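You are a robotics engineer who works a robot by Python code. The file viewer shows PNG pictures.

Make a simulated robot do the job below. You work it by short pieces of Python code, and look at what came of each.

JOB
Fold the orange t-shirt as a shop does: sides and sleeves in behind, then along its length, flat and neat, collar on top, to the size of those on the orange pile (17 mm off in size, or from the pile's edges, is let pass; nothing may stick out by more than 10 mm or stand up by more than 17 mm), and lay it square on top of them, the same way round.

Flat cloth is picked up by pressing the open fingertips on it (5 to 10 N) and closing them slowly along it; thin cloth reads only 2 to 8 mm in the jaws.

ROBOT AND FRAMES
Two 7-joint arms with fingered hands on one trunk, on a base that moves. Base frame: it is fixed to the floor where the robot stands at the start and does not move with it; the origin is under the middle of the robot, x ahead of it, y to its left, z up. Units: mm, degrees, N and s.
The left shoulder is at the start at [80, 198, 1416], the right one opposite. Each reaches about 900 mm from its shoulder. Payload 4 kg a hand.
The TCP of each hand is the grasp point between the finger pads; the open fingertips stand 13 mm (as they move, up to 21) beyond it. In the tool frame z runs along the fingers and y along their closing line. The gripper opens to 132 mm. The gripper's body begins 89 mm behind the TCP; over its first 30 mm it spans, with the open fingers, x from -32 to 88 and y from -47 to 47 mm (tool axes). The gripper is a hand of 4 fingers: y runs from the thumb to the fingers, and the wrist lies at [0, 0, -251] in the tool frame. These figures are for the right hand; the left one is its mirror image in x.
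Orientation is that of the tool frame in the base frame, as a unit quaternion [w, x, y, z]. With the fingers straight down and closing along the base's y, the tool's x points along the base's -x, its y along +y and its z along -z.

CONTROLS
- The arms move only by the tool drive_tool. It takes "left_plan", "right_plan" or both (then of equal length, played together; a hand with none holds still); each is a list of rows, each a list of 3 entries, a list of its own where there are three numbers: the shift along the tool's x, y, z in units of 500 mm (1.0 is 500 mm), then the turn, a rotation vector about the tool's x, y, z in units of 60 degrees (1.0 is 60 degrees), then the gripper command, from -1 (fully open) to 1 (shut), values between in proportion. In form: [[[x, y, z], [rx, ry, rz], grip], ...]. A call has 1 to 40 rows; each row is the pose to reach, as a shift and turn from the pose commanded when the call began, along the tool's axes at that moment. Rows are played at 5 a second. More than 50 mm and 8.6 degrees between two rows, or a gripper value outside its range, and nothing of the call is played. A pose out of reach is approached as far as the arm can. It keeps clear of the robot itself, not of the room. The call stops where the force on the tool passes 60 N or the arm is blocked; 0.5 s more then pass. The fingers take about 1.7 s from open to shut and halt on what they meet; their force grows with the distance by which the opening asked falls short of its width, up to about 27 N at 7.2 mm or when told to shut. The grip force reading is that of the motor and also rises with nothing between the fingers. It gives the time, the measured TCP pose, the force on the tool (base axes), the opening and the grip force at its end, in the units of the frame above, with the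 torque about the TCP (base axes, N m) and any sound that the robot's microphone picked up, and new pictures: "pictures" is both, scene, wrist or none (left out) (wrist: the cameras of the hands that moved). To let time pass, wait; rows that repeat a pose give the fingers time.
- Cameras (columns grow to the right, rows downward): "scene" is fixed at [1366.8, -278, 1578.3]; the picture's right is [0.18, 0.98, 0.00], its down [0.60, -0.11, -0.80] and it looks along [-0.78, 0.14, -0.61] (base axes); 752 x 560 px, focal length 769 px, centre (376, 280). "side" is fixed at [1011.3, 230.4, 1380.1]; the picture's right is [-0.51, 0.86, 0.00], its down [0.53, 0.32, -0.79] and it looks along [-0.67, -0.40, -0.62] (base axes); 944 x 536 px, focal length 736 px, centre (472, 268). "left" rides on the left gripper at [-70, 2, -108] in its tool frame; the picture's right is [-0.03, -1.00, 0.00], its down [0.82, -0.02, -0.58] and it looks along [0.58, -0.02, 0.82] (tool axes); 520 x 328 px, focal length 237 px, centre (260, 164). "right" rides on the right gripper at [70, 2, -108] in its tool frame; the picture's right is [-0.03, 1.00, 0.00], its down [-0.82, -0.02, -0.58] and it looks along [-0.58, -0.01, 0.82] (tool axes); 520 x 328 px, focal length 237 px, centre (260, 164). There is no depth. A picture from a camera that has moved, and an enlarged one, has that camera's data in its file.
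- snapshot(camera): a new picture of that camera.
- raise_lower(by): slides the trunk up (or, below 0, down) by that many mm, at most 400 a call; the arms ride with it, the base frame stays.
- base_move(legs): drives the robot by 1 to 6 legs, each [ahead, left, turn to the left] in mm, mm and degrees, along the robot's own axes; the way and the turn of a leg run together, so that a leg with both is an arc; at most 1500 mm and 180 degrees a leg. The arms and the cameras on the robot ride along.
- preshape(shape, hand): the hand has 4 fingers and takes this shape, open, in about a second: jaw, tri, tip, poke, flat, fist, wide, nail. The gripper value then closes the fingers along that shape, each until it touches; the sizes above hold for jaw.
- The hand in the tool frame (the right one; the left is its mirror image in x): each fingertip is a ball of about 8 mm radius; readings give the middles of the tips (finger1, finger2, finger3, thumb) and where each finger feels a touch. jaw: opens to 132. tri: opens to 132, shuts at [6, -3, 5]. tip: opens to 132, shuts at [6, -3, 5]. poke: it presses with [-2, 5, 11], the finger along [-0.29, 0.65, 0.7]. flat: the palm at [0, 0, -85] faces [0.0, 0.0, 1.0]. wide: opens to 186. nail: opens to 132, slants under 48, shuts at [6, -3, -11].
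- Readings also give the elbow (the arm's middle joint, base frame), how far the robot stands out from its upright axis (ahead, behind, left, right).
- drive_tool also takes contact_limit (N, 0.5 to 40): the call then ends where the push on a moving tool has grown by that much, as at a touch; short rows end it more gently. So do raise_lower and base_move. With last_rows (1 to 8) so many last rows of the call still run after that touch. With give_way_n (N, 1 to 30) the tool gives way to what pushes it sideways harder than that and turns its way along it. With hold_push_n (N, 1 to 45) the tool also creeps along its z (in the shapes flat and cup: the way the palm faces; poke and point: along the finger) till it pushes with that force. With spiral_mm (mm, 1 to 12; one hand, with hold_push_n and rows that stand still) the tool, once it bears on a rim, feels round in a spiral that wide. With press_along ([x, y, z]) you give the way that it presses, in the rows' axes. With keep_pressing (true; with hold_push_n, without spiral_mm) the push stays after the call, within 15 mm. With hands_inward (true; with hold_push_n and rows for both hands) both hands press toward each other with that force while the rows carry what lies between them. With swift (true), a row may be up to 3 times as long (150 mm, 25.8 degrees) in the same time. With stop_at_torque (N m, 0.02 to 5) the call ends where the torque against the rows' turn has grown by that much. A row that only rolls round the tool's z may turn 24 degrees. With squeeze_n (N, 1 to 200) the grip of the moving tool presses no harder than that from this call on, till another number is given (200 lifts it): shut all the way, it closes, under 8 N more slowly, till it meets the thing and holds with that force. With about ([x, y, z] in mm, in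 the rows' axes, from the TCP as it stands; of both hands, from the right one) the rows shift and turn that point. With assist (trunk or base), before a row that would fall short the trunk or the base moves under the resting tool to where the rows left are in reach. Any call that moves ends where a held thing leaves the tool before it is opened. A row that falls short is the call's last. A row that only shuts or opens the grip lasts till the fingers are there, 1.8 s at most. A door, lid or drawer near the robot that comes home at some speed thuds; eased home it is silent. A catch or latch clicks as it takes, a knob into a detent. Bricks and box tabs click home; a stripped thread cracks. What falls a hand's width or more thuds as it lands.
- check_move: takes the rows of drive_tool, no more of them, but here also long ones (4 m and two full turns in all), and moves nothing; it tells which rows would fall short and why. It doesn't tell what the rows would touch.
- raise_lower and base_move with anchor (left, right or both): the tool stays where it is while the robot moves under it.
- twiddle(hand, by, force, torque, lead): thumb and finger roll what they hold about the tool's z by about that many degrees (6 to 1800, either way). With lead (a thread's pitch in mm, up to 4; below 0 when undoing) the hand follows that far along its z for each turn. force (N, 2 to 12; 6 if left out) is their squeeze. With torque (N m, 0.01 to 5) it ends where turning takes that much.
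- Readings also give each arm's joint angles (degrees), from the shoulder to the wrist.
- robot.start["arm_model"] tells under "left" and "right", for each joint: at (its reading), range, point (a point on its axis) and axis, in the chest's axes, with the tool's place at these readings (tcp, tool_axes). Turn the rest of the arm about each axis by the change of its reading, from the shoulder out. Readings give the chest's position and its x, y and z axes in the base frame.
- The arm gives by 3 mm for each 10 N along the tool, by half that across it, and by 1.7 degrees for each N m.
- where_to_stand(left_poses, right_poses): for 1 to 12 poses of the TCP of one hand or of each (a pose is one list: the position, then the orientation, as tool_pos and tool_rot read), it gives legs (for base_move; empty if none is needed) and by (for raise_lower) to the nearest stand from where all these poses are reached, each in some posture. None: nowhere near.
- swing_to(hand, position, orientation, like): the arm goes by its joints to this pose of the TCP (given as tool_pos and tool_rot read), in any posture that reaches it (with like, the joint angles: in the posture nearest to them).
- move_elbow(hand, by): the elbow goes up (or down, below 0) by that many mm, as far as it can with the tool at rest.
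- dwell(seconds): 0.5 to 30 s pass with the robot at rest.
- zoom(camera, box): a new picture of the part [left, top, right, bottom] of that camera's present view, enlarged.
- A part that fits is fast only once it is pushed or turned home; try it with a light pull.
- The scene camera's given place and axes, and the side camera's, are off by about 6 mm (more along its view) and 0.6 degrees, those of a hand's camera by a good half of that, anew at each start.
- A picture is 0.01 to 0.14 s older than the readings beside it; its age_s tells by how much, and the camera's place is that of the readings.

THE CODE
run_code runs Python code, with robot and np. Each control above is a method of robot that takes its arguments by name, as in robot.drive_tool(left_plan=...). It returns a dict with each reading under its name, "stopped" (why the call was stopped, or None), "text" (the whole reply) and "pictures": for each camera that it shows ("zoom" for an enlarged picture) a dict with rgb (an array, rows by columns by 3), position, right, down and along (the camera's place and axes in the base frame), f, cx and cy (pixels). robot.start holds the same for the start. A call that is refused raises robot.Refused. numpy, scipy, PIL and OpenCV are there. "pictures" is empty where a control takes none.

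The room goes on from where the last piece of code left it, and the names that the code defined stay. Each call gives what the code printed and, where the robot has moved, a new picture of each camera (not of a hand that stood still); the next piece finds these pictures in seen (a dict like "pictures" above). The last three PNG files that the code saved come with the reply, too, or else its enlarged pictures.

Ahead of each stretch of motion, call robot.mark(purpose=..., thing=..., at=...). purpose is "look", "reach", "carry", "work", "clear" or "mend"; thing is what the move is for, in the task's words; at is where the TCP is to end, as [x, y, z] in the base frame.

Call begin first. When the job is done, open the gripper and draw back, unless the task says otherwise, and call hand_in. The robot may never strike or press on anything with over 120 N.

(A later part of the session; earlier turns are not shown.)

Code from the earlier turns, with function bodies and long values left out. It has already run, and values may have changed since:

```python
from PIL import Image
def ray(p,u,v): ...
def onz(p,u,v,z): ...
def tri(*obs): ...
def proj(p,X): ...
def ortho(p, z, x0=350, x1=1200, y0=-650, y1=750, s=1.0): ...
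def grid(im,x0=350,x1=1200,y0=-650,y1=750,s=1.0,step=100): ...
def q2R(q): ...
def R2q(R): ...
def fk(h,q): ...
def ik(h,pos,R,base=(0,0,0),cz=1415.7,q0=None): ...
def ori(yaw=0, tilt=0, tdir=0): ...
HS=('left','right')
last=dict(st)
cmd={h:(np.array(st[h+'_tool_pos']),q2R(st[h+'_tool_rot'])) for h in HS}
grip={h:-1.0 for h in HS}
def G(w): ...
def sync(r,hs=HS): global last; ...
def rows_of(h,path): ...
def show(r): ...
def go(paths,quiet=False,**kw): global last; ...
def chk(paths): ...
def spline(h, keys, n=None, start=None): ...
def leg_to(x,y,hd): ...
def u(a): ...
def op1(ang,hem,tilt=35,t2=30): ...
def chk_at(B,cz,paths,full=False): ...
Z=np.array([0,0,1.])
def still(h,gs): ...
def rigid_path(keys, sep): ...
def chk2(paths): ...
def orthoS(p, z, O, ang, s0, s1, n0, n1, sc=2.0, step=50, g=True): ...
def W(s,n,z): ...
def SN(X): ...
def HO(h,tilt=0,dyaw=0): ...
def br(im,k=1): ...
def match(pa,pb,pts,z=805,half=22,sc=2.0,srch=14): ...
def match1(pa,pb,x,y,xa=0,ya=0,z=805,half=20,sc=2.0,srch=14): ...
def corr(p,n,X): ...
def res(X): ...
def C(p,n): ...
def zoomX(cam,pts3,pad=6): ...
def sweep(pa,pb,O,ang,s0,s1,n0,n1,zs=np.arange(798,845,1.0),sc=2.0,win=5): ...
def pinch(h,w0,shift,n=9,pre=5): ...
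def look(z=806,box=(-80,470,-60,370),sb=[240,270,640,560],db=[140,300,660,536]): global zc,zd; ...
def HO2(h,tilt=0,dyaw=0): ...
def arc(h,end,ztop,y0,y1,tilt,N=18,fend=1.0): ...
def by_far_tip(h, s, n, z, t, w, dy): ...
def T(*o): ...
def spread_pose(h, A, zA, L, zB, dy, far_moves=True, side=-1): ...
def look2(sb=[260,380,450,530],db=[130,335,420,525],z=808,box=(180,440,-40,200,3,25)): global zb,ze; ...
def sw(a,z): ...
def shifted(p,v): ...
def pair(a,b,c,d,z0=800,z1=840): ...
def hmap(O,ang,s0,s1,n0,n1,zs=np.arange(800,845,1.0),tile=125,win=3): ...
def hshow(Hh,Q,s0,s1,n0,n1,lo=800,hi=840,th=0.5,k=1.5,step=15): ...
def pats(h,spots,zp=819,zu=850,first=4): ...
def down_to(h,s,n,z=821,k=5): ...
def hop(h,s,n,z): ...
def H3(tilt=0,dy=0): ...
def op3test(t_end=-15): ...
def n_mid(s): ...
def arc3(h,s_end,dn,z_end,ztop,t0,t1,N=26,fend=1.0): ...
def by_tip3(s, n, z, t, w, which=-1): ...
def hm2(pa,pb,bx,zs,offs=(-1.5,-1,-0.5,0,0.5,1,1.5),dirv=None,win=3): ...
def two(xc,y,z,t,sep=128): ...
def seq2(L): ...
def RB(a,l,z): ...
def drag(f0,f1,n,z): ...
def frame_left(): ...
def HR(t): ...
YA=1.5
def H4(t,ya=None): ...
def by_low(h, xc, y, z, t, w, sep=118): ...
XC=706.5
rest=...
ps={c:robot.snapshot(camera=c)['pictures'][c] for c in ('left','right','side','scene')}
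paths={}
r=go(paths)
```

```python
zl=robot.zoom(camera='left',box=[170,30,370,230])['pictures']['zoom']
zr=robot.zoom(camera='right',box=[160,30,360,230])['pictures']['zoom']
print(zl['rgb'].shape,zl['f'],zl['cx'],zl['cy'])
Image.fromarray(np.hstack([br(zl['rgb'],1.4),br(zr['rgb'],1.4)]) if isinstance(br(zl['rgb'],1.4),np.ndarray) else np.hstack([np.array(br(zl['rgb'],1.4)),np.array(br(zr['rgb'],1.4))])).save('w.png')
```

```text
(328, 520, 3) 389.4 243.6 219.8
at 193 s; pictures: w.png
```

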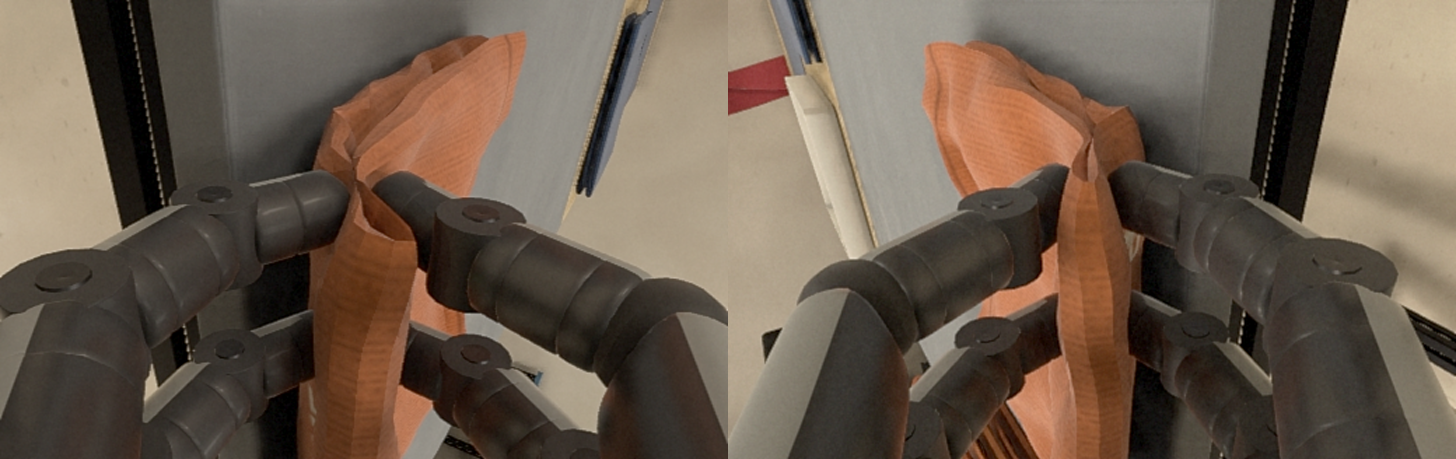

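```python
print(robot.start['stands out'])
def pair(c,t,ya=None,sep=118):
    ya=YA if ya is None else ya
    c=np.array(c,float)
    return {'left':(c+u(ya)*sep/2,H4(t,ya)),'right':(c-u(ya)*sep/2,H4(t,ya))}
def pseq(L,ya=None): return {h:[pair(c,t,ya)[h] for c,t in L] for h in HS}
def onax(y,z,cx=972): return [cx-(y-275)*np.tan(np.radians(1.5)),y,z]
for B in ((940,725,-88.5),):
  for cz in (1400,1350,1300,1250):
    for tl in (-20,-30,-40):
        print(tl,end=' ')
        chk_at(B,cz,pseq([(onax(420,1090),15),(onax(330,1025),5),(onax(270,972),-5),(onax(215,912),tl+5),(onax(185,875),tl)]))
```

```text
[440.0, 280.0, 340.0, 330.0]
-20 (940, 725, -88.5) 1400 ok
-30 (940, 725, -88.5) 1400 {'left hand would fall short': 'row 5 (row 5: the arm is stretched; short by 16.0 mm and 2.0 degrees; the last pose is in reach with the trunk moved by -50.0 mm; with assist the robot looks for a place from which the rows are in reach)', 'right hand would fall short': 'row 5 (row 5: the arm is stretched; short by 25.0 mm and 3.0 degrees; the last pose is in reach with the trunk moved by -100.0 mm; with assist the robot looks for a place from which the rows are in reach)'}
-40 (940, 725, -88.5) 1400 {'left hand would fall short': 'row 5 (row 5: the arm is stretched; short by 48.0 mm and 5.0 degrees; the last pose is in reach with the trunk moved by -200.0 mm; with assist the robot looks for a place from which the rows are in reach)', 'right hand would fall short': 'row 4, 5 (row 4: the arm is stretched; short by 7.0 mm and 2.0 degrees; no clear posture reaches the last pose from here; it does with the base 200.0 mm ahead and 0.0 to the left; it does with the tool turned by [-30.0, -1.0, 0.0] degrees about the base axes; with assist the robot looks for a place from which the rows are in rea'}
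-20 (940, 725, -88.5) 1350 {'left hand would fall short': 'row 1 (row 1: joint 2, 6 at its end (1 is at the shoulder); short by 13.0 mm and 2.0 degrees; another posture of the arm reaches the last pose; with assist the robot looks for a place from which the rows are in reach)', 'right hand would fall short': 'row 1, 2 (row 1: joint 3, 6 at its end (1 is at the shoulder); short by 11.0 mm and 2.0 degrees; another posture of the arm reaches the last pose; with assist the robot looks for a place from which the rows are in reach)'}
-30 (940, 725, -88.5) 1350 {'left hand would fall short': 'row 1 (row 1: joint 2, 6 at its end (1 is at the shoulder); short by 13.0 mm and 2.0 degrees; another posture of the arm reaches the last pose; with assist the robot looks for a place from which the rows are in reach)', 'right hand would fall short': 'row 1, 2, 5 (row 1: joint 3, 6 at its end (1 is at the shoulder); short by 11.0 mm and 2.0 degrees; the last pose is in reach with the trunk moved by -50.0 mm; with assist the robot looks for a place from which the rows are in reach)'}
-40 (940, 725, -88.5) 1350 {'left hand would fall short': 'row 1, 5 (row 1: joint 2, 6 at its end (1 is at the shoulder); short by 13.0 mm and 2.0 degrees; the last pose is in reach with the trunk moved by -150.0 mm; with assist the robot looks for a place from which the rows are in reach)', 'right hand would fall short': 'row 1, 2, 5 (row 1: joint 3, 6 at its end (1 is at the shoulder); short by 11.0 mm and 2.0 degrees; no clear posture reaches the last pose from here; it does with the base 200.0 mm ahead and 0.0 to the left; it does with the tool turned by [-30.0, -1.0, 0.0] degrees about the base axes; with assist the robot looks for a place fr'}
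-20 (940, 725, -88.5) 1300 {'left hand would fall short': 'row 1, 2, 3, 4 (row 1: joint 2, 3, 6 at its end (1 is at the shoulder); short by 41.0 mm and 5.0 degrees; another posture of the arm reaches the last pose; with assist the robot looks for a place from which the rows are in reach)', 'right hand would fall short': 'row 1, 2, 3 (row 1: joint 3, 6 at its end (1 is at the shoulder); short by 47.0 mm and 6.0 degrees; another posture of the arm reaches the last pose; with assist the robot looks for a place from which the rows are in reach)'}
-30 (940, 725, -88.5) 1300 {'left hand would fall short': 'row 1, 2, 3, 4 (row 1: joint 2, 3, 6 at its end (1 is at the shoulder); short by 41.0 mm and 5.0 degrees; another posture of the arm reaches the last pose; with assist the robot looks for a place from which the rows are in reach)', 'right hand would fall short': 'row 1, 2, 3, 4 (row 1: joint 3, 6 at its end (1 is at the shoulder); short by 47.0 mm and 6.0 degrees; another posture of the arm reaches the last pose; with assist the robot looks for a place from which the rows are in reach)'}
-40 (940, 725, -88.5) 1300 {'left hand would fall short': 'row 1, 2, 3, 4, 5 (row 1: joint 2, 3, 6 at its end (1 is at the shoulder); short by 41.0 mm and 5.0 degrees; the last pose is in reach with the trunk moved by -100.0 mm; with assist the robot looks for a place from which the rows are in reach)', 'right hand would fall short': 'row 1, 2, 3, 4, 5 (row 1: joint 3, 6 at its end (1 is at the shoulder); short by 47.0 mm and 6.0 degrees; no clear posture reaches the last pose from here; it does with the base 212.0 mm ahead and -212.0 to the left; it does with the tool turned by [-30.0, -1.0, 0.0] degrees about the base axes; with assist the robot looks for a'}
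-20 (940, 725, -88.5) 1250 {'left hand would fall short': 'row 1, 2, 3, 4, 5 (row 1: joint 3, 6 at its end (1 is at the shoulder); short by 76.0 mm and 9.0 degrees; another posture of the arm reaches the last pose; with assist the robot looks for a place from which the rows are in reach)', 'right hand would fall short': 'row 1, 2, 3, 4, 5 (row 1: joint 3, 6 at its end (1 is at the shoulder); short by 81.0 mm and 9.0 degrees; another posture of the arm reaches the last pose; with assist the robot looks for a place from which the rows are in reach)'}
-30 (940, 725, -88.5) 1250 {'left hand would fall short': 'row 1, 2, 3, 4, 5 (row 1: joint 3, 6 at its end (1 is at the shoulder); short by 76.0 mm and 9.0 degrees; another posture of the arm reaches the last pose; with assist the robot looks for a place from which the rows are in reach)', 'right hand would fall short': 'row 1, 2, 3, 4, 5 (row 1: joint 3, 6 at its end (1 is at the shoulder); short by 81.0 mm and 9.0 degrees; another posture of the arm reaches the last pose; with assist the robot looks for a place from which the rows are in reach)'}
-40 (940, 725, -88.5) 1250 {'left hand would fall short': 'row 1, 2, 3, 4, 5 (row 1: joint 3, 6 at its end (1 is at the shoulder); short by 76.0 mm and 9.0 degrees; the last pose is in reach with the trunk moved by -50.0 mm; with assist the robot looks for a place from which the rows are in reach)', 'right hand would fall short': 'row 1, 2, 3, 4, 5 (row 1: joint 3, 6 at its end (1 is at the shoulder); short by 81.0 mm and 9.0 degrees; no clear posture reaches the last pose from here; it does with the base 212.0 mm ahead and -212.0 to the left; it does with the tool turned by [-30.0, -1.0, 0.0] degrees about the base axes; with assist the robot looks for a'}
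at 193 s; pictures: scene, side
```

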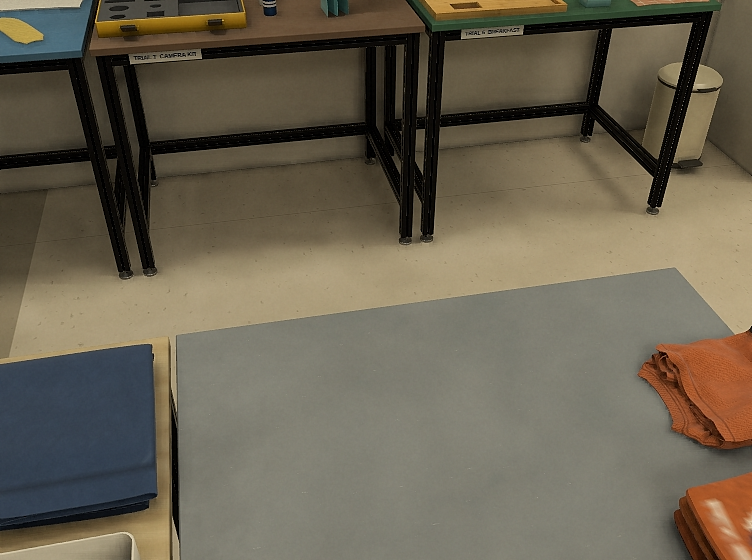

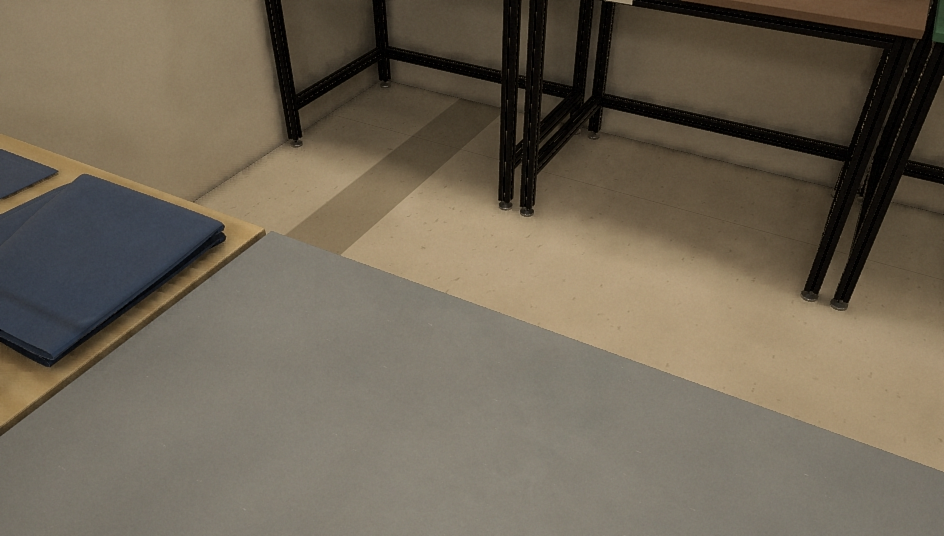

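```python
tgt=RB(306,20,1095);print(tgt)
robot.mark(purpose='carry',thing='folded orange t-shirt',at=[float(v) for v in pair(tgt,15,2.4)['left'][0]])
c0=last['chest position'][2]
keys=[(5,(707,412,975),48,1.5),(9,(708,412,1058),36,1.5),(12,(714,470,1093),26,1.8),(18,tuple(tgt),15,2.4)]
# check from the raised pose
chk_at(last['robot x, y, heading'],1400,{h:[pair(c,t,ya)[h] for _,c,t,ya in keys] for h in HS})
```

```text
[ 736.59640664  634.00592706 1095.        ]
[703.8, 938.9, -87.6] 1400 ok
at 193 s; pictures: scene, side
```

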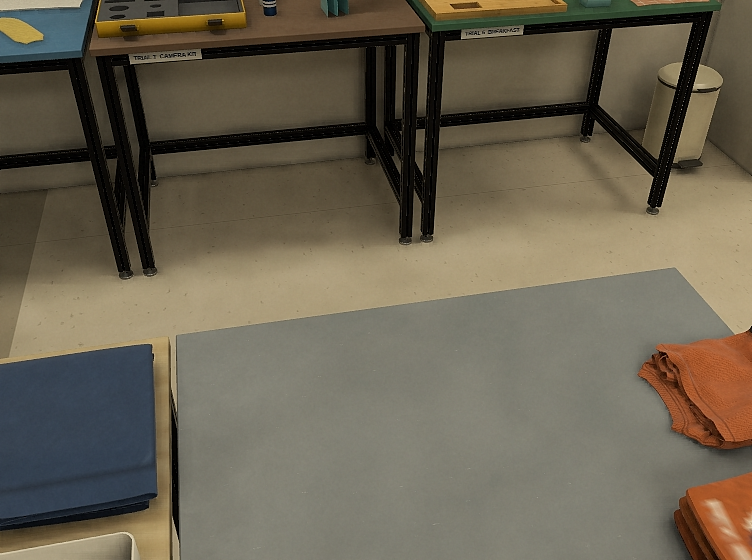

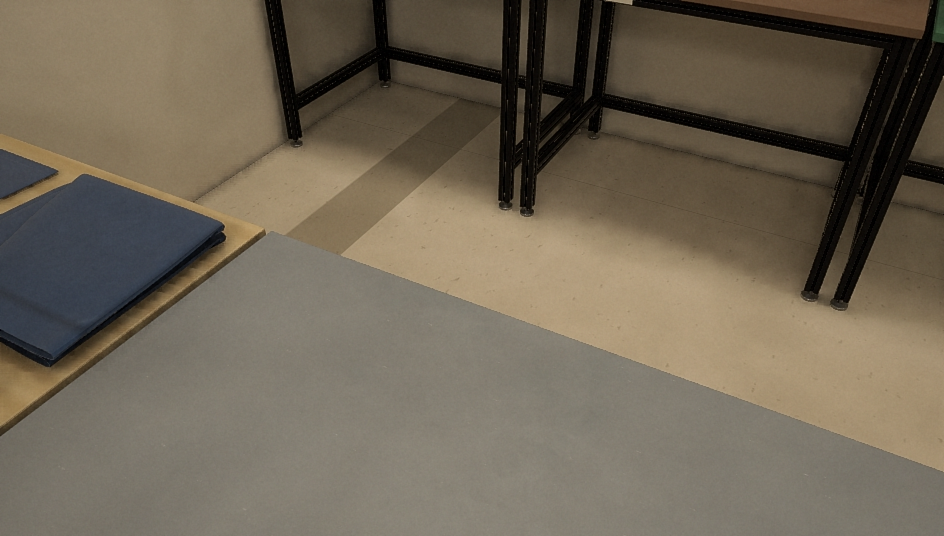

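```python
robot.mark(purpose='carry',thing='folded orange t-shirt',at=[float(v) for v in pair((708,412,1058),32)['left'][0]])
c0=last['chest position'][2]
r=robot.raise_lower(by=1400-c0);dz=r['chest position'][2]-c0;last=r
print(r['stopped'],dz)
for h in HS: cmd[h]=(cmd[h][0]+Z*dz,cmd[h][1])
if not r['stopped']:
    paths={h:spline(h,[(5,*pair((707,412,975),47)[h],1.0),(11,*pair((708,412,1058),32)[h],1.0)]) for h in HS}
    r=go(paths)
    print(r['left_fingertips'],r['right_fingertips'])
```

```text
None 52.100000000000136
t 197.2 stopped None base [703.8, 938.9, -87.6] chest z 1399.9
  left [769.1, 413.1, 1058.2] [0.004, -0.013, 0.961, -0.276] F [0.4, 1.7, 0.9] open 11.7 gf 26.9 q [-25.8, -10.5, 40.4, 99.1, 124.0, 123.1, -23.1] el [870.0, 786.0, 1107.0]
  right [651.0, 410.0, 1058.1] [0.001, -0.014, 0.961, -0.275] F [-1.9, -0.7, -0.4] open 0.0 gf 27.3 q [-22.5, -24.5, 61.3, 86.6, 129.8, 114.6, -19.0] el [534.0, 794.0, 1134.0]
[[-17.4, 9.3, 3.9], [17.6, 9.8, 3.9], [17.6, -8.5, 1.9], [-18.1, -9.0, 3.1]] [[18.2, 10.2, 7.0], [-17.8, 8.9, 6.4], [-18.0, -9.4, 4.9], [18.4, -8.2, 5.7]]
at 197 s; pictures: scene, right, left, side
```

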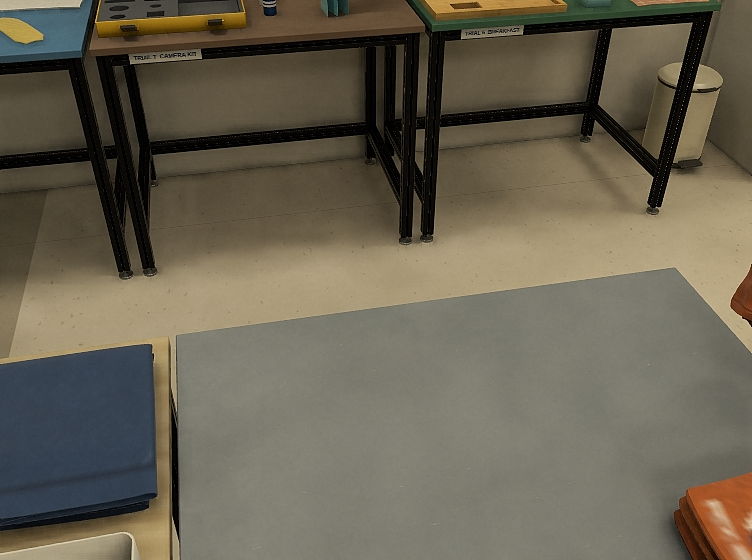

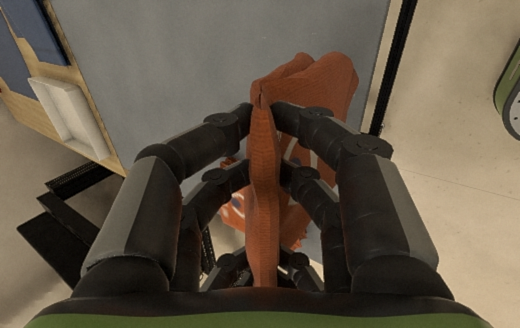

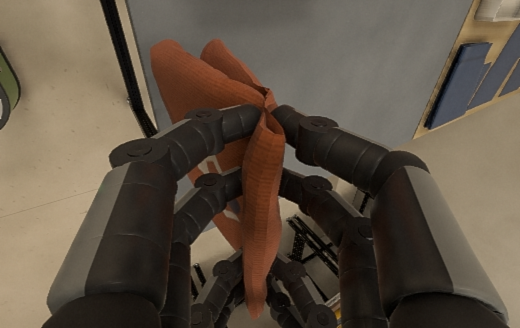

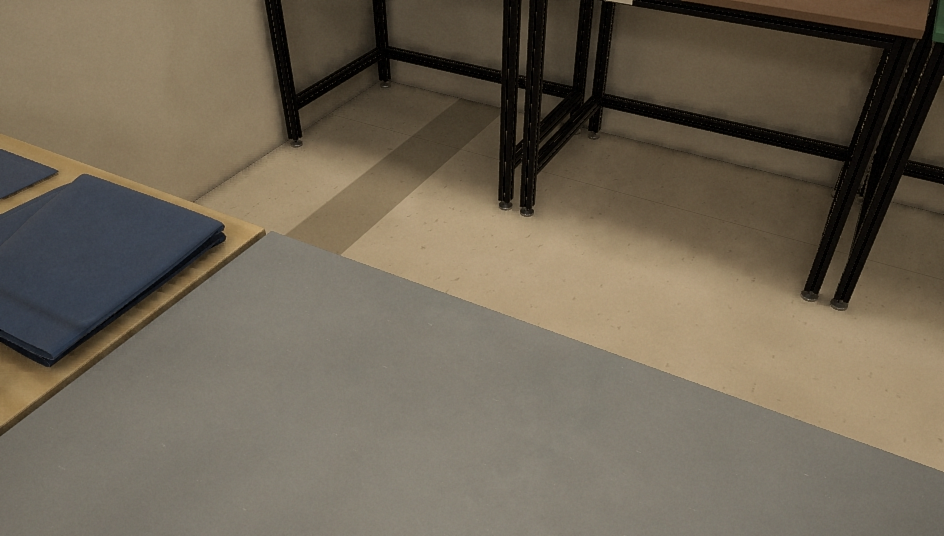

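```python
H1={c:seen[c] for c in ('left','right','scene')}
zl=robot.zoom(camera='left',box=[110,20,370,290])['pictures']['zoom']
zr=robot.zoom(camera='right',box=[150,20,410,290])['pictures']['zoom']
zs=robot.zoom(camera='scene',box=[632,240,752,350])['pictures']['zoom']
H1z=dict(left=zl,right=zr,scene=zs)
print(zl['rgb'].shape,zl['f'],zl['cx'],zl['cy'],zr['cx'],zr['cy'])
Image.fromarray(br(zl['rgb'],2.5)).save('a.png');Image.fromarray(br(zr['rgb'],2.5)).save('b.png');Image.fromarray(br(zs['rgb'],1)).save('c.png')
```

```text
(328, 520, 3) 288.4 284.3 174.9 235.7 174.9
at 198 s; pictures: a.png, b.png, c.png
```

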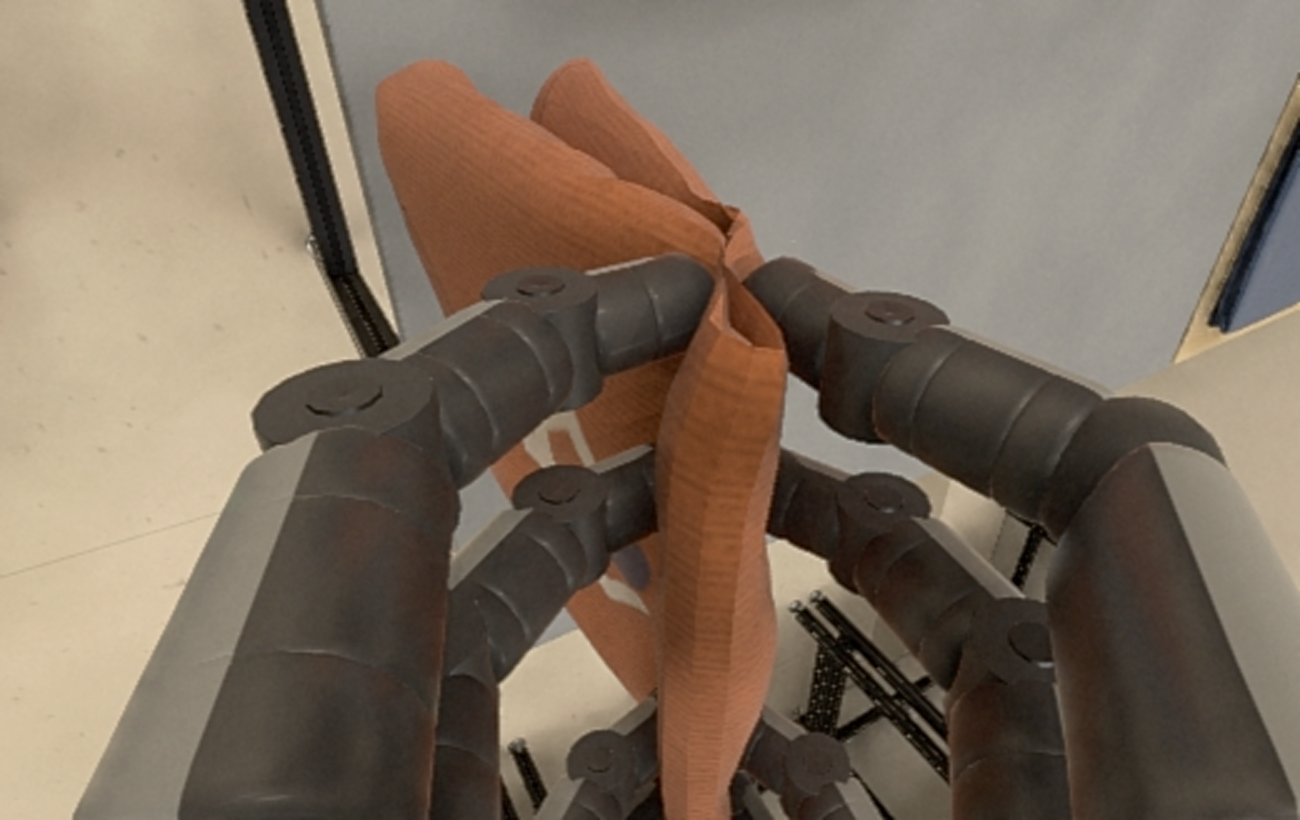

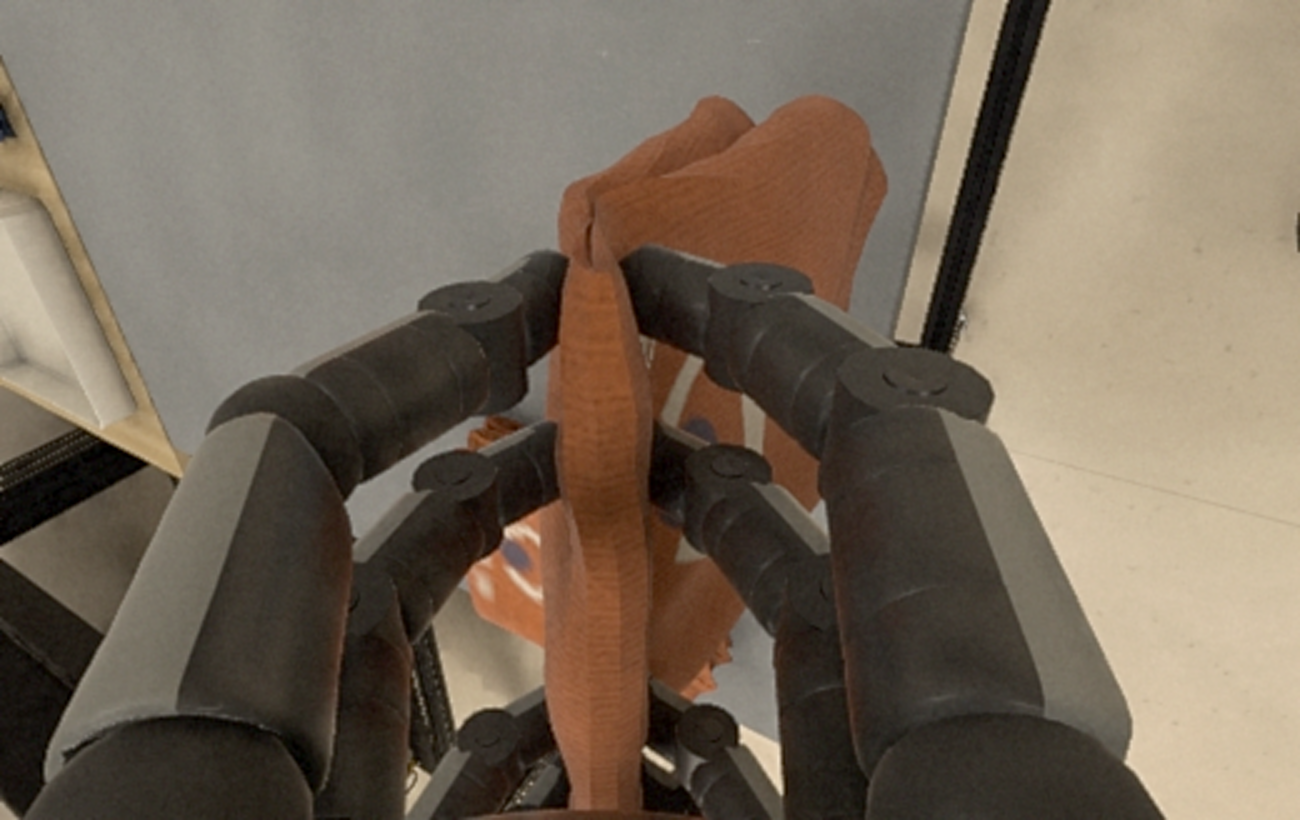

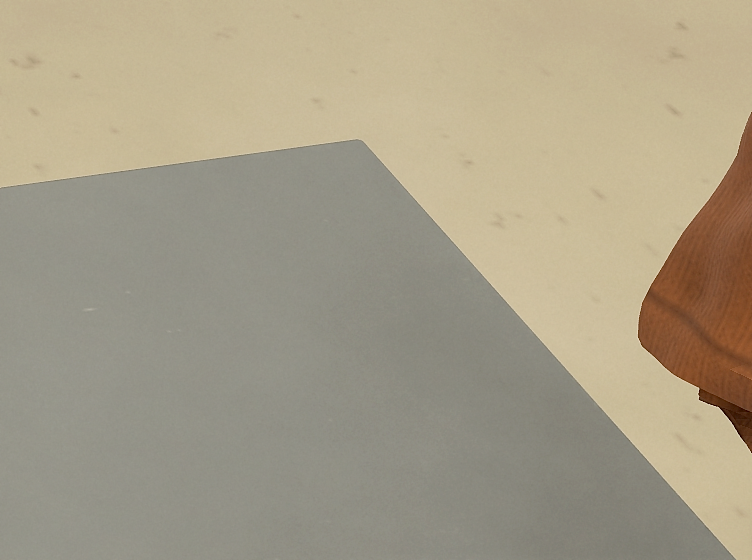

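```python
def onx(p,uu,vv,x):
    o,d=ray(p,uu,vv);return o+d*(x-o[0])/d[0]
zs_=C(H1z['scene'],'scene');zl_=C(H1z['left'],'left');zr_=C(H1z['right'],'right')
for x in (610,625,640,660,700): print(x,onx(zs_,638,340,x).round(0),onx(zs_,700,398,x).round(0),onx(zs_,700,385,x).round(0))
print('left cam',zl_['position'],'right cam',zr_['position'])
for nm,(uu,vv) in dict(front=(420,62),front2=(378,100),hem=(580,60)).items():
    print(nm,[onz(zl_,uu/2.5,vv/2.5,z).round(0).tolist() for z in (920,890,870)])
for nm,(uu,vv) in dict(front=(815,97),front2=(887,185),hem=(715,97)).items():
    print(nm,[onz(zr_,uu/2.5,vv/2.5,z).round(0).tolist() for z in (920,890,870)])
print(tri((zs_,638,340),(zr_,715/2.5,97/2.5)))
```

```text
610 [610. 379. 871.] [610. 407. 845.] [610. 405. 850.]
625 [625. 366. 885.] [625. 393. 860.] [625. 391. 865.]
640 [640. 353. 899.] [640. 379. 874.] [640. 378. 879.]
660 [660. 335. 917.] [660. 361. 893.] [660. 360. 898.]
700 [700. 301. 955.] [700. 325. 932.] [700. 323. 936.]
left cam [ 836.77389898  473.59504178 1145.51094626] right cam [ 577.86835232  468.77605055 1154.84386407]
front [[807.0, 423.0, 920.0], [803.0, 416.0, 890.0], [800.0, 412.0, 870.0]]
front2 [[798.0, 435.0, 920.0], [793.0, 430.0, 890.0], [789.0, 427.0, 870.0]]
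hem [[806.0, 377.0, 920.0], [802.0, 364.0, 890.0], [800.0, 355.0, 870.0]]
front [[622.0, 402.0, 920.0], [627.0, 393.0, 890.0], [631.0, 387.0, 870.0]]
front2 [[643.0, 428.0, 920.0], [652.0, 423.0, 890.0], [657.0, 419.0, 870.0]]
hem [[625.0, 369.0, 920.0], [631.0, 357.0, 890.0], [635.0, 348.0, 870.0]]
(array([631.6, 358.5, 891.9]), [1.4, 1.4])
at 198 s; pictures: none, as the robot has not moved
```

```python
tgt=RB(290,28,1060)
keys=[(12,tuple(tgt),14,2.4)]
paths={h:spline(h,[(3,*pair((711,445,1060),29,1.6)[h],1.0),(9,*pair((tgt[0]-5,tgt[1]-35,1060),17,2.3)[h],1.0),(12,*pair(tgt,14,2.4)[h],1.0)]) for h in HS}
print(tgt);ok=chk2(paths)
leg=leg_to(940,725,-88.5);print(leg)
if ok:
    robot.mark(purpose='carry',thing='folded orange t-shirt',at=[float(v) for v in pair(onax(436,1060),14)['left'][0]])
    r=go(paths)
    if not r['stopped']:
        r=robot.base_move(legs=[leg]);sync(r);show(r);print(r['stands out'])
```

```text
[ 743.91937882  650.32689758 1060.        ]
ok
[221.81567157712044, 228.7871189035001, -0.9000000000000057]
t 201.0 stopped None base [703.8, 938.9, -87.6] chest z 1399.9
  left [805.1, 652.6, 1060.1] [0.003, -0.021, 0.992, -0.122] F [-0.3, -0.1, 0.5] open 11.0 gf 27.3 q [-36.3, -56.4, 64.1, 120.1, 102.3, 157.5, -36.8] el [950.0, 931.0, 1146.0]
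  right [687.0, 648.1, 1060.1] [-0.001, -0.023, 0.992, -0.121] F [-1.1, -1.3, -0.8] open 0.0 gf 27.2 q [-49.5, -58.8, 79.5, 102.2, 106.5, 150.0, -18.4] el [469.0, 880.0, 1169.0]
t 203.8 stopped None base [936.6, 722.3, -88.7] chest z 1399.9
  left [1037.5, 437.1, 1059.8] [0.001, -0.015, 0.993, -0.121] F [-0.1, 0.4, -0.3] open 11.0 gf 26.9 q [-36.1, -56.4, 64.0, 120.3, 102.5, 157.5, -36.9] el [1184.0, 715.0, 1145.0]
  right [919.6, 433.6, 1059.6] [0.002, -0.016, 0.992, -0.122] F [-2.1, 0.2, 0.4] open 0.0 gf 27.1 q [-49.3, -58.5, 78.7, 102.9, 107.1, 149.6, -18.1] el [703.0, 670.0, 1167.0]
[330.0, 280.0, 360.0, 390.0]
at 204 s; pictures: scene, right, left, side
```

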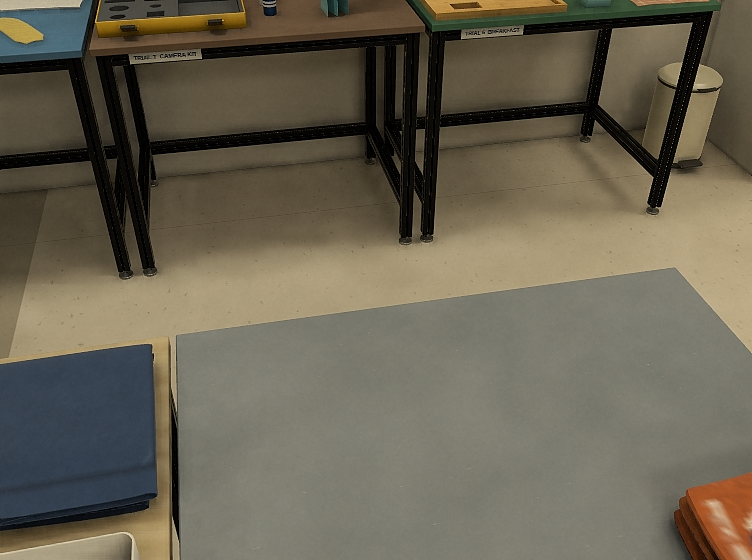

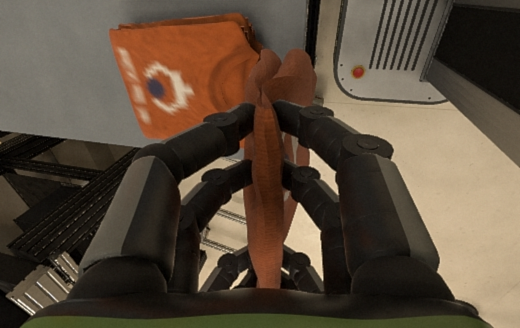

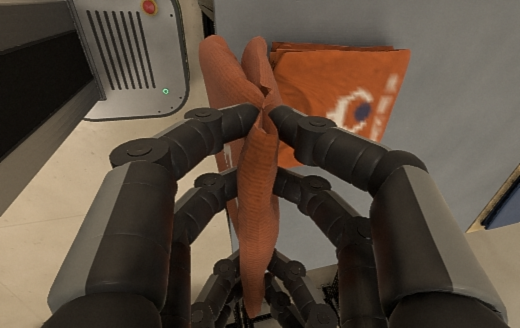

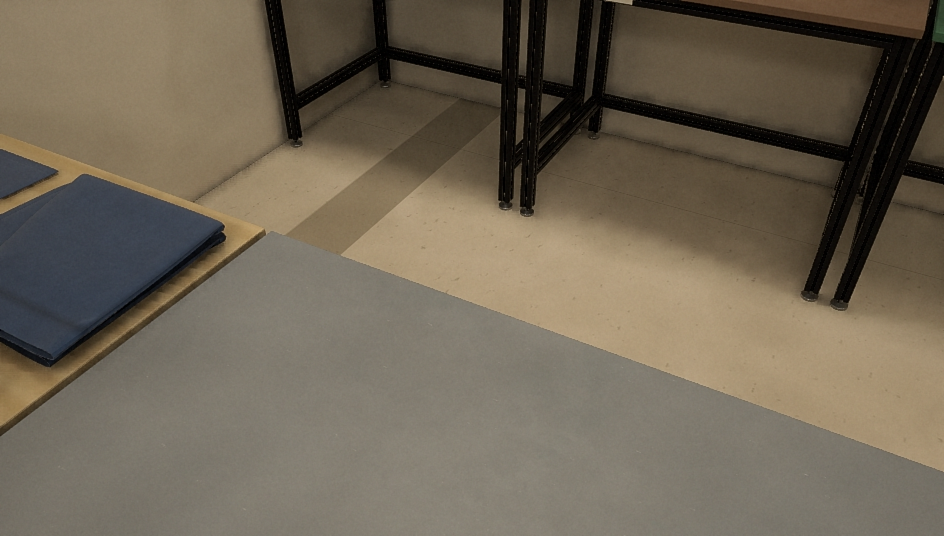

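```python
H2={c:seen[c] for c in ('left','right')}
zl=robot.zoom(camera='left',box=[180,10,430,190])['pictures']['zoom']
zr=robot.zoom(camera='right',box=[90,0,340,180])['pictures']['zoom']
H2z=dict(left=zl,right=zr)
print(zl['rgb'].shape,zl['f'],zl['cx'],zl['cy'],zr['cx'],zr['cy'])
Image.fromarray(br(zl['rgb'],2.5)).save('a.png');Image.fromarray(br(zr['rgb'],2.5)).save('b.png')
ims=[np.array(grid(br(ortho(C(H2z[h],h),854,850,1100,130,450,2.5)),850,1100,130,450,2.5,20)) for h in HS]
print(ims[0].shape)
Image.fromarray(np.hstack(ims)).save('c.png')
```

```text
(328, 520, 3) 432.6 178.0 280.6 342.0 298.8
(625, 800, 3)
at 207 s; pictures: a.png, b.png, c.png
```

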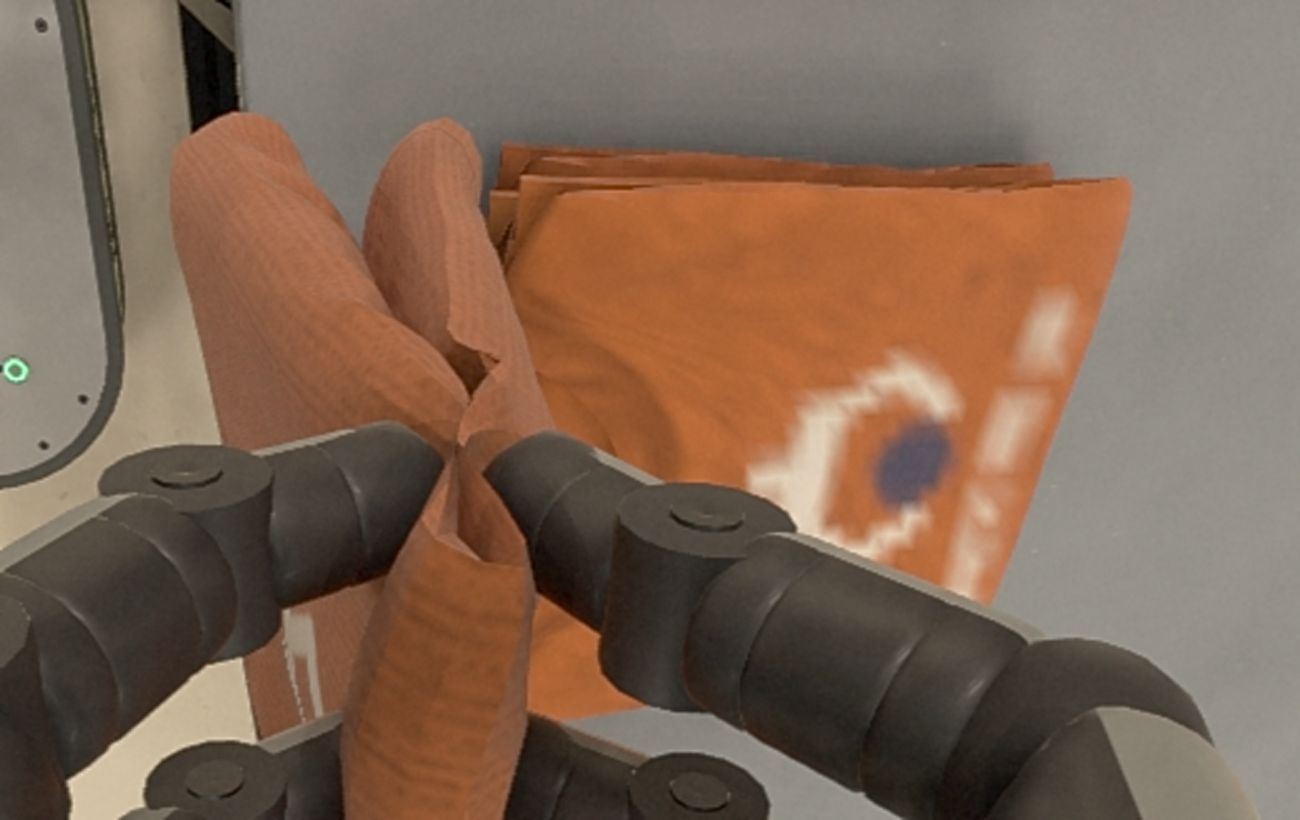

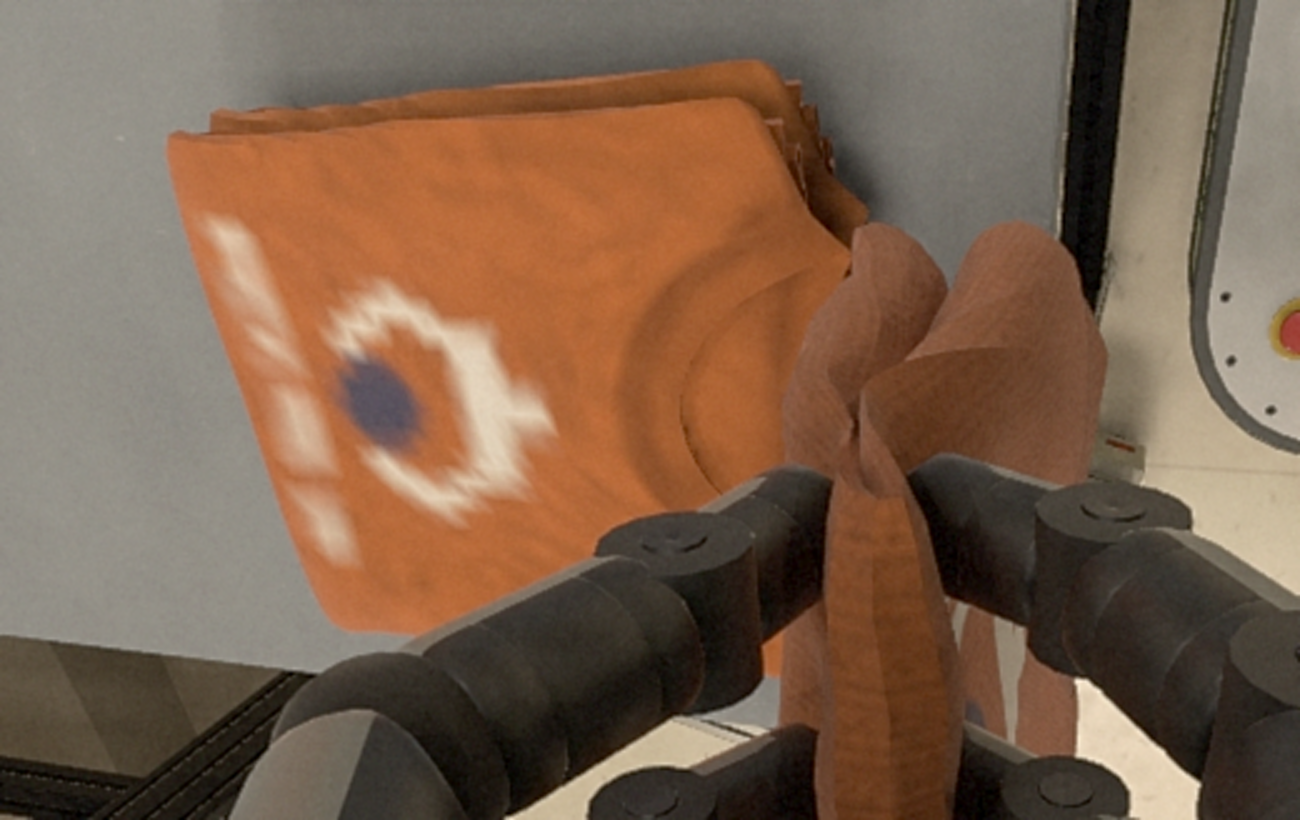

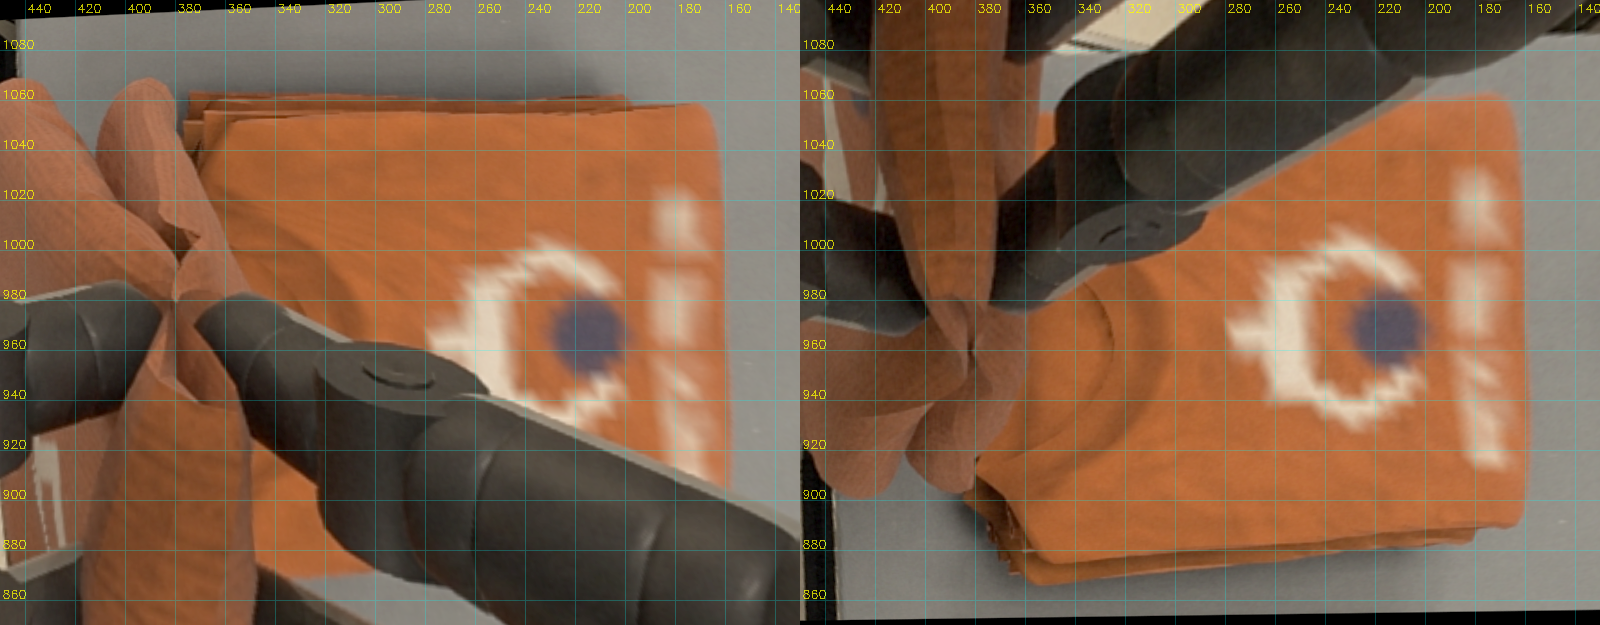

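```python
zl_=C(H2z['left'],'left');zr_=C(H2z['right'],'right')
print(zl_['position'],zr_['position'])
print('blue dot',tri((zl_,912/2.5,465/2.5),(zr_,380/2.5,403/2.5)))
print('fold far corner',tri((zl_,1127/2.5,183/2.5),(zr_,340/2.5,628/2.5)))
for nm,(uu,vv) in dict(front=(240,112),front2=(172,170),hem=(445,118),hem2=(365,240)).items():
    print('L',nm,[onz(zl_,uu/2.5,vv/2.5,z).round(0).tolist() for z in (900,880)])
for nm,(uu,vv) in dict(front=(1020,222),front2=(1107,355),hem=(862,226),hem2=(945,280)).items():
    print('R',nm,[onz(zr_,uu/2.5,vv/2.5,z).round(0).tolist() for z in (900,880)])
for nm,(p,uu,vv,z) in dict(nearfold=(zr_,170,136,857),nearsh=(zr_,745,100,851),tip=(zr_,850,258,850),farfold=(zl_,1128,181,857),farsh=(zl_,520,177,845),farsh_top=(zl_,557,194,851),
   low_nearfold=(zr_,212,112,835),low_nearsh=(zr_,765,60,832),low_farfold=(zl_,1048,164,815),low_farsh=(zl_,502,145,812)).items(): print(nm,onz(p,uu/2.5,vv/2.5,z).round(0))
YL=3.2
def hx(y): return 961+(400-y)*14.5/215
def LD(y,z,t): return pair((hx(y),y,z),t,YL)
for tl in (-20,-25):
    L=[LD(428,1025,11),LD(395,1010,8),LD(350,1000,2),LD(300,975,-6),LD(250,935,-14),LD(210,895,tl+2),LD(187,880,tl),LD(172,890,tl),LD(168,900,tl+3),LD(175,960,tl+12)]
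    print(tl,end=' ');chk_at(last['robot x, y, heading'],1400,{h:[l[h] for l in L] for h in HS})
```

```text
[1104.76239555  468.54216773 1162.22031881] [ 845.9656652   461.21684825 1169.74140601]
blue dot (array([967. , 217.8, 857.3]), [0.3, 0.3])
fold far corner (array([1058.1,  176.3,  860.6]), [0.6, 0.6])
L front [[1074.0, 447.0, 900.0], [1072.0, 445.0, 880.0]]
L front2 [[1063.0, 462.0, 900.0], [1059.0, 461.0, 880.0]]
L hem [[1074.0, 402.0, 900.0], [1072.0, 397.0, 880.0]]
L hem2 [[1049.0, 420.0, 900.0], [1044.0, 416.0, 880.0]]
R front [[893.0, 432.0, 900.0], [897.0, 430.0, 880.0]]
R front2 [[921.0, 455.0, 900.0], [926.0, 455.0, 880.0]]
R hem [[896.0, 395.0, 900.0], [900.0, 390.0, 880.0]]
R hem2 [[906.0, 415.0, 900.0], [911.0, 412.0, 880.0]]
nearfold [890. 167. 857.]
nearsh [876. 350. 851.]
tip [914. 379. 850.]
farfold [1058.  172.  857.]
farsh [1054.  365.  845.]
farsh_top [1051.  356.  851.]
low_nearfold [886. 166. 835.]
low_nearsh [868. 350. 832.]
low_farfold [1056.  167.  815.]
low_farsh [1057.  361.  812.]
-20 [936.6, 722.3, -88.7] 1400 ok
-25 [936.6, 722.3, -88.7] 1400 {'right hand would fall short': 'row 7, 8, 9 (row 7: the arm is stretched; short by 6.0 mm and 0.0 degrees; another posture of the arm reaches the last pose; with assist the robot looks for a place from which the rows are in reach)'}
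at 207 s; pictures: scene, side
```

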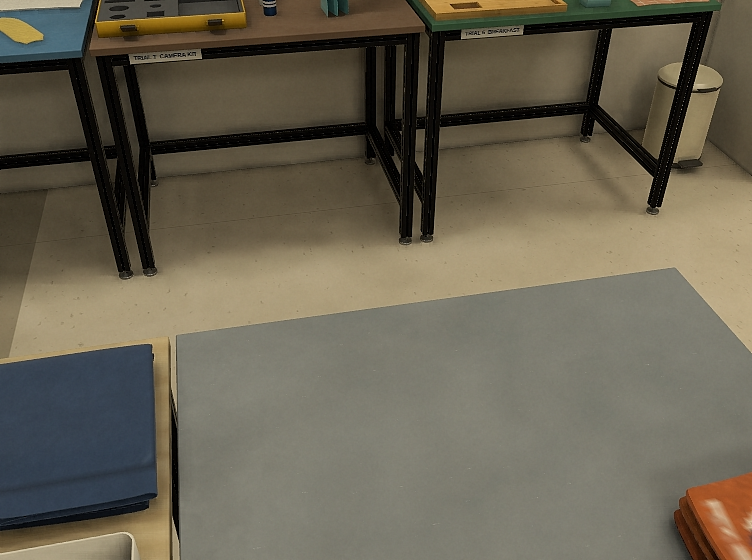

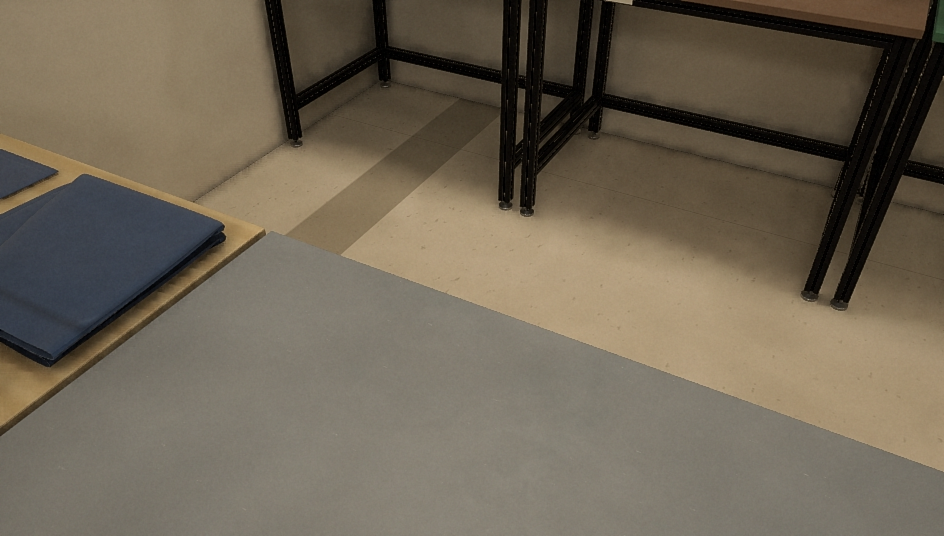

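```python
def hx(y): return 958.5+(400-y)*17.5/215
for cz,tl in ((1355,-25),(1355,-28)):
    L=[LD(420,1013,12),LD(390,1009,9),LD(350,1000,3),LD(300,975,-6),LD(250,935,-15),LD(210,895,tl+2),LD(187,880,tl),LD(172,890,tl+2),LD(168,900,tl+5),LD(175,960,tl+14)]
    print(tl,end=' ');chk_at(last['robot x, y, heading'],cz,{h:[l[h] for l in L] for h in HS})
```

```text
-25 [936.6, 722.3, -88.7] 1355 ok
-28 [936.6, 722.3, -88.7] 1355 ok
at 207 s; pictures: scene, side
```

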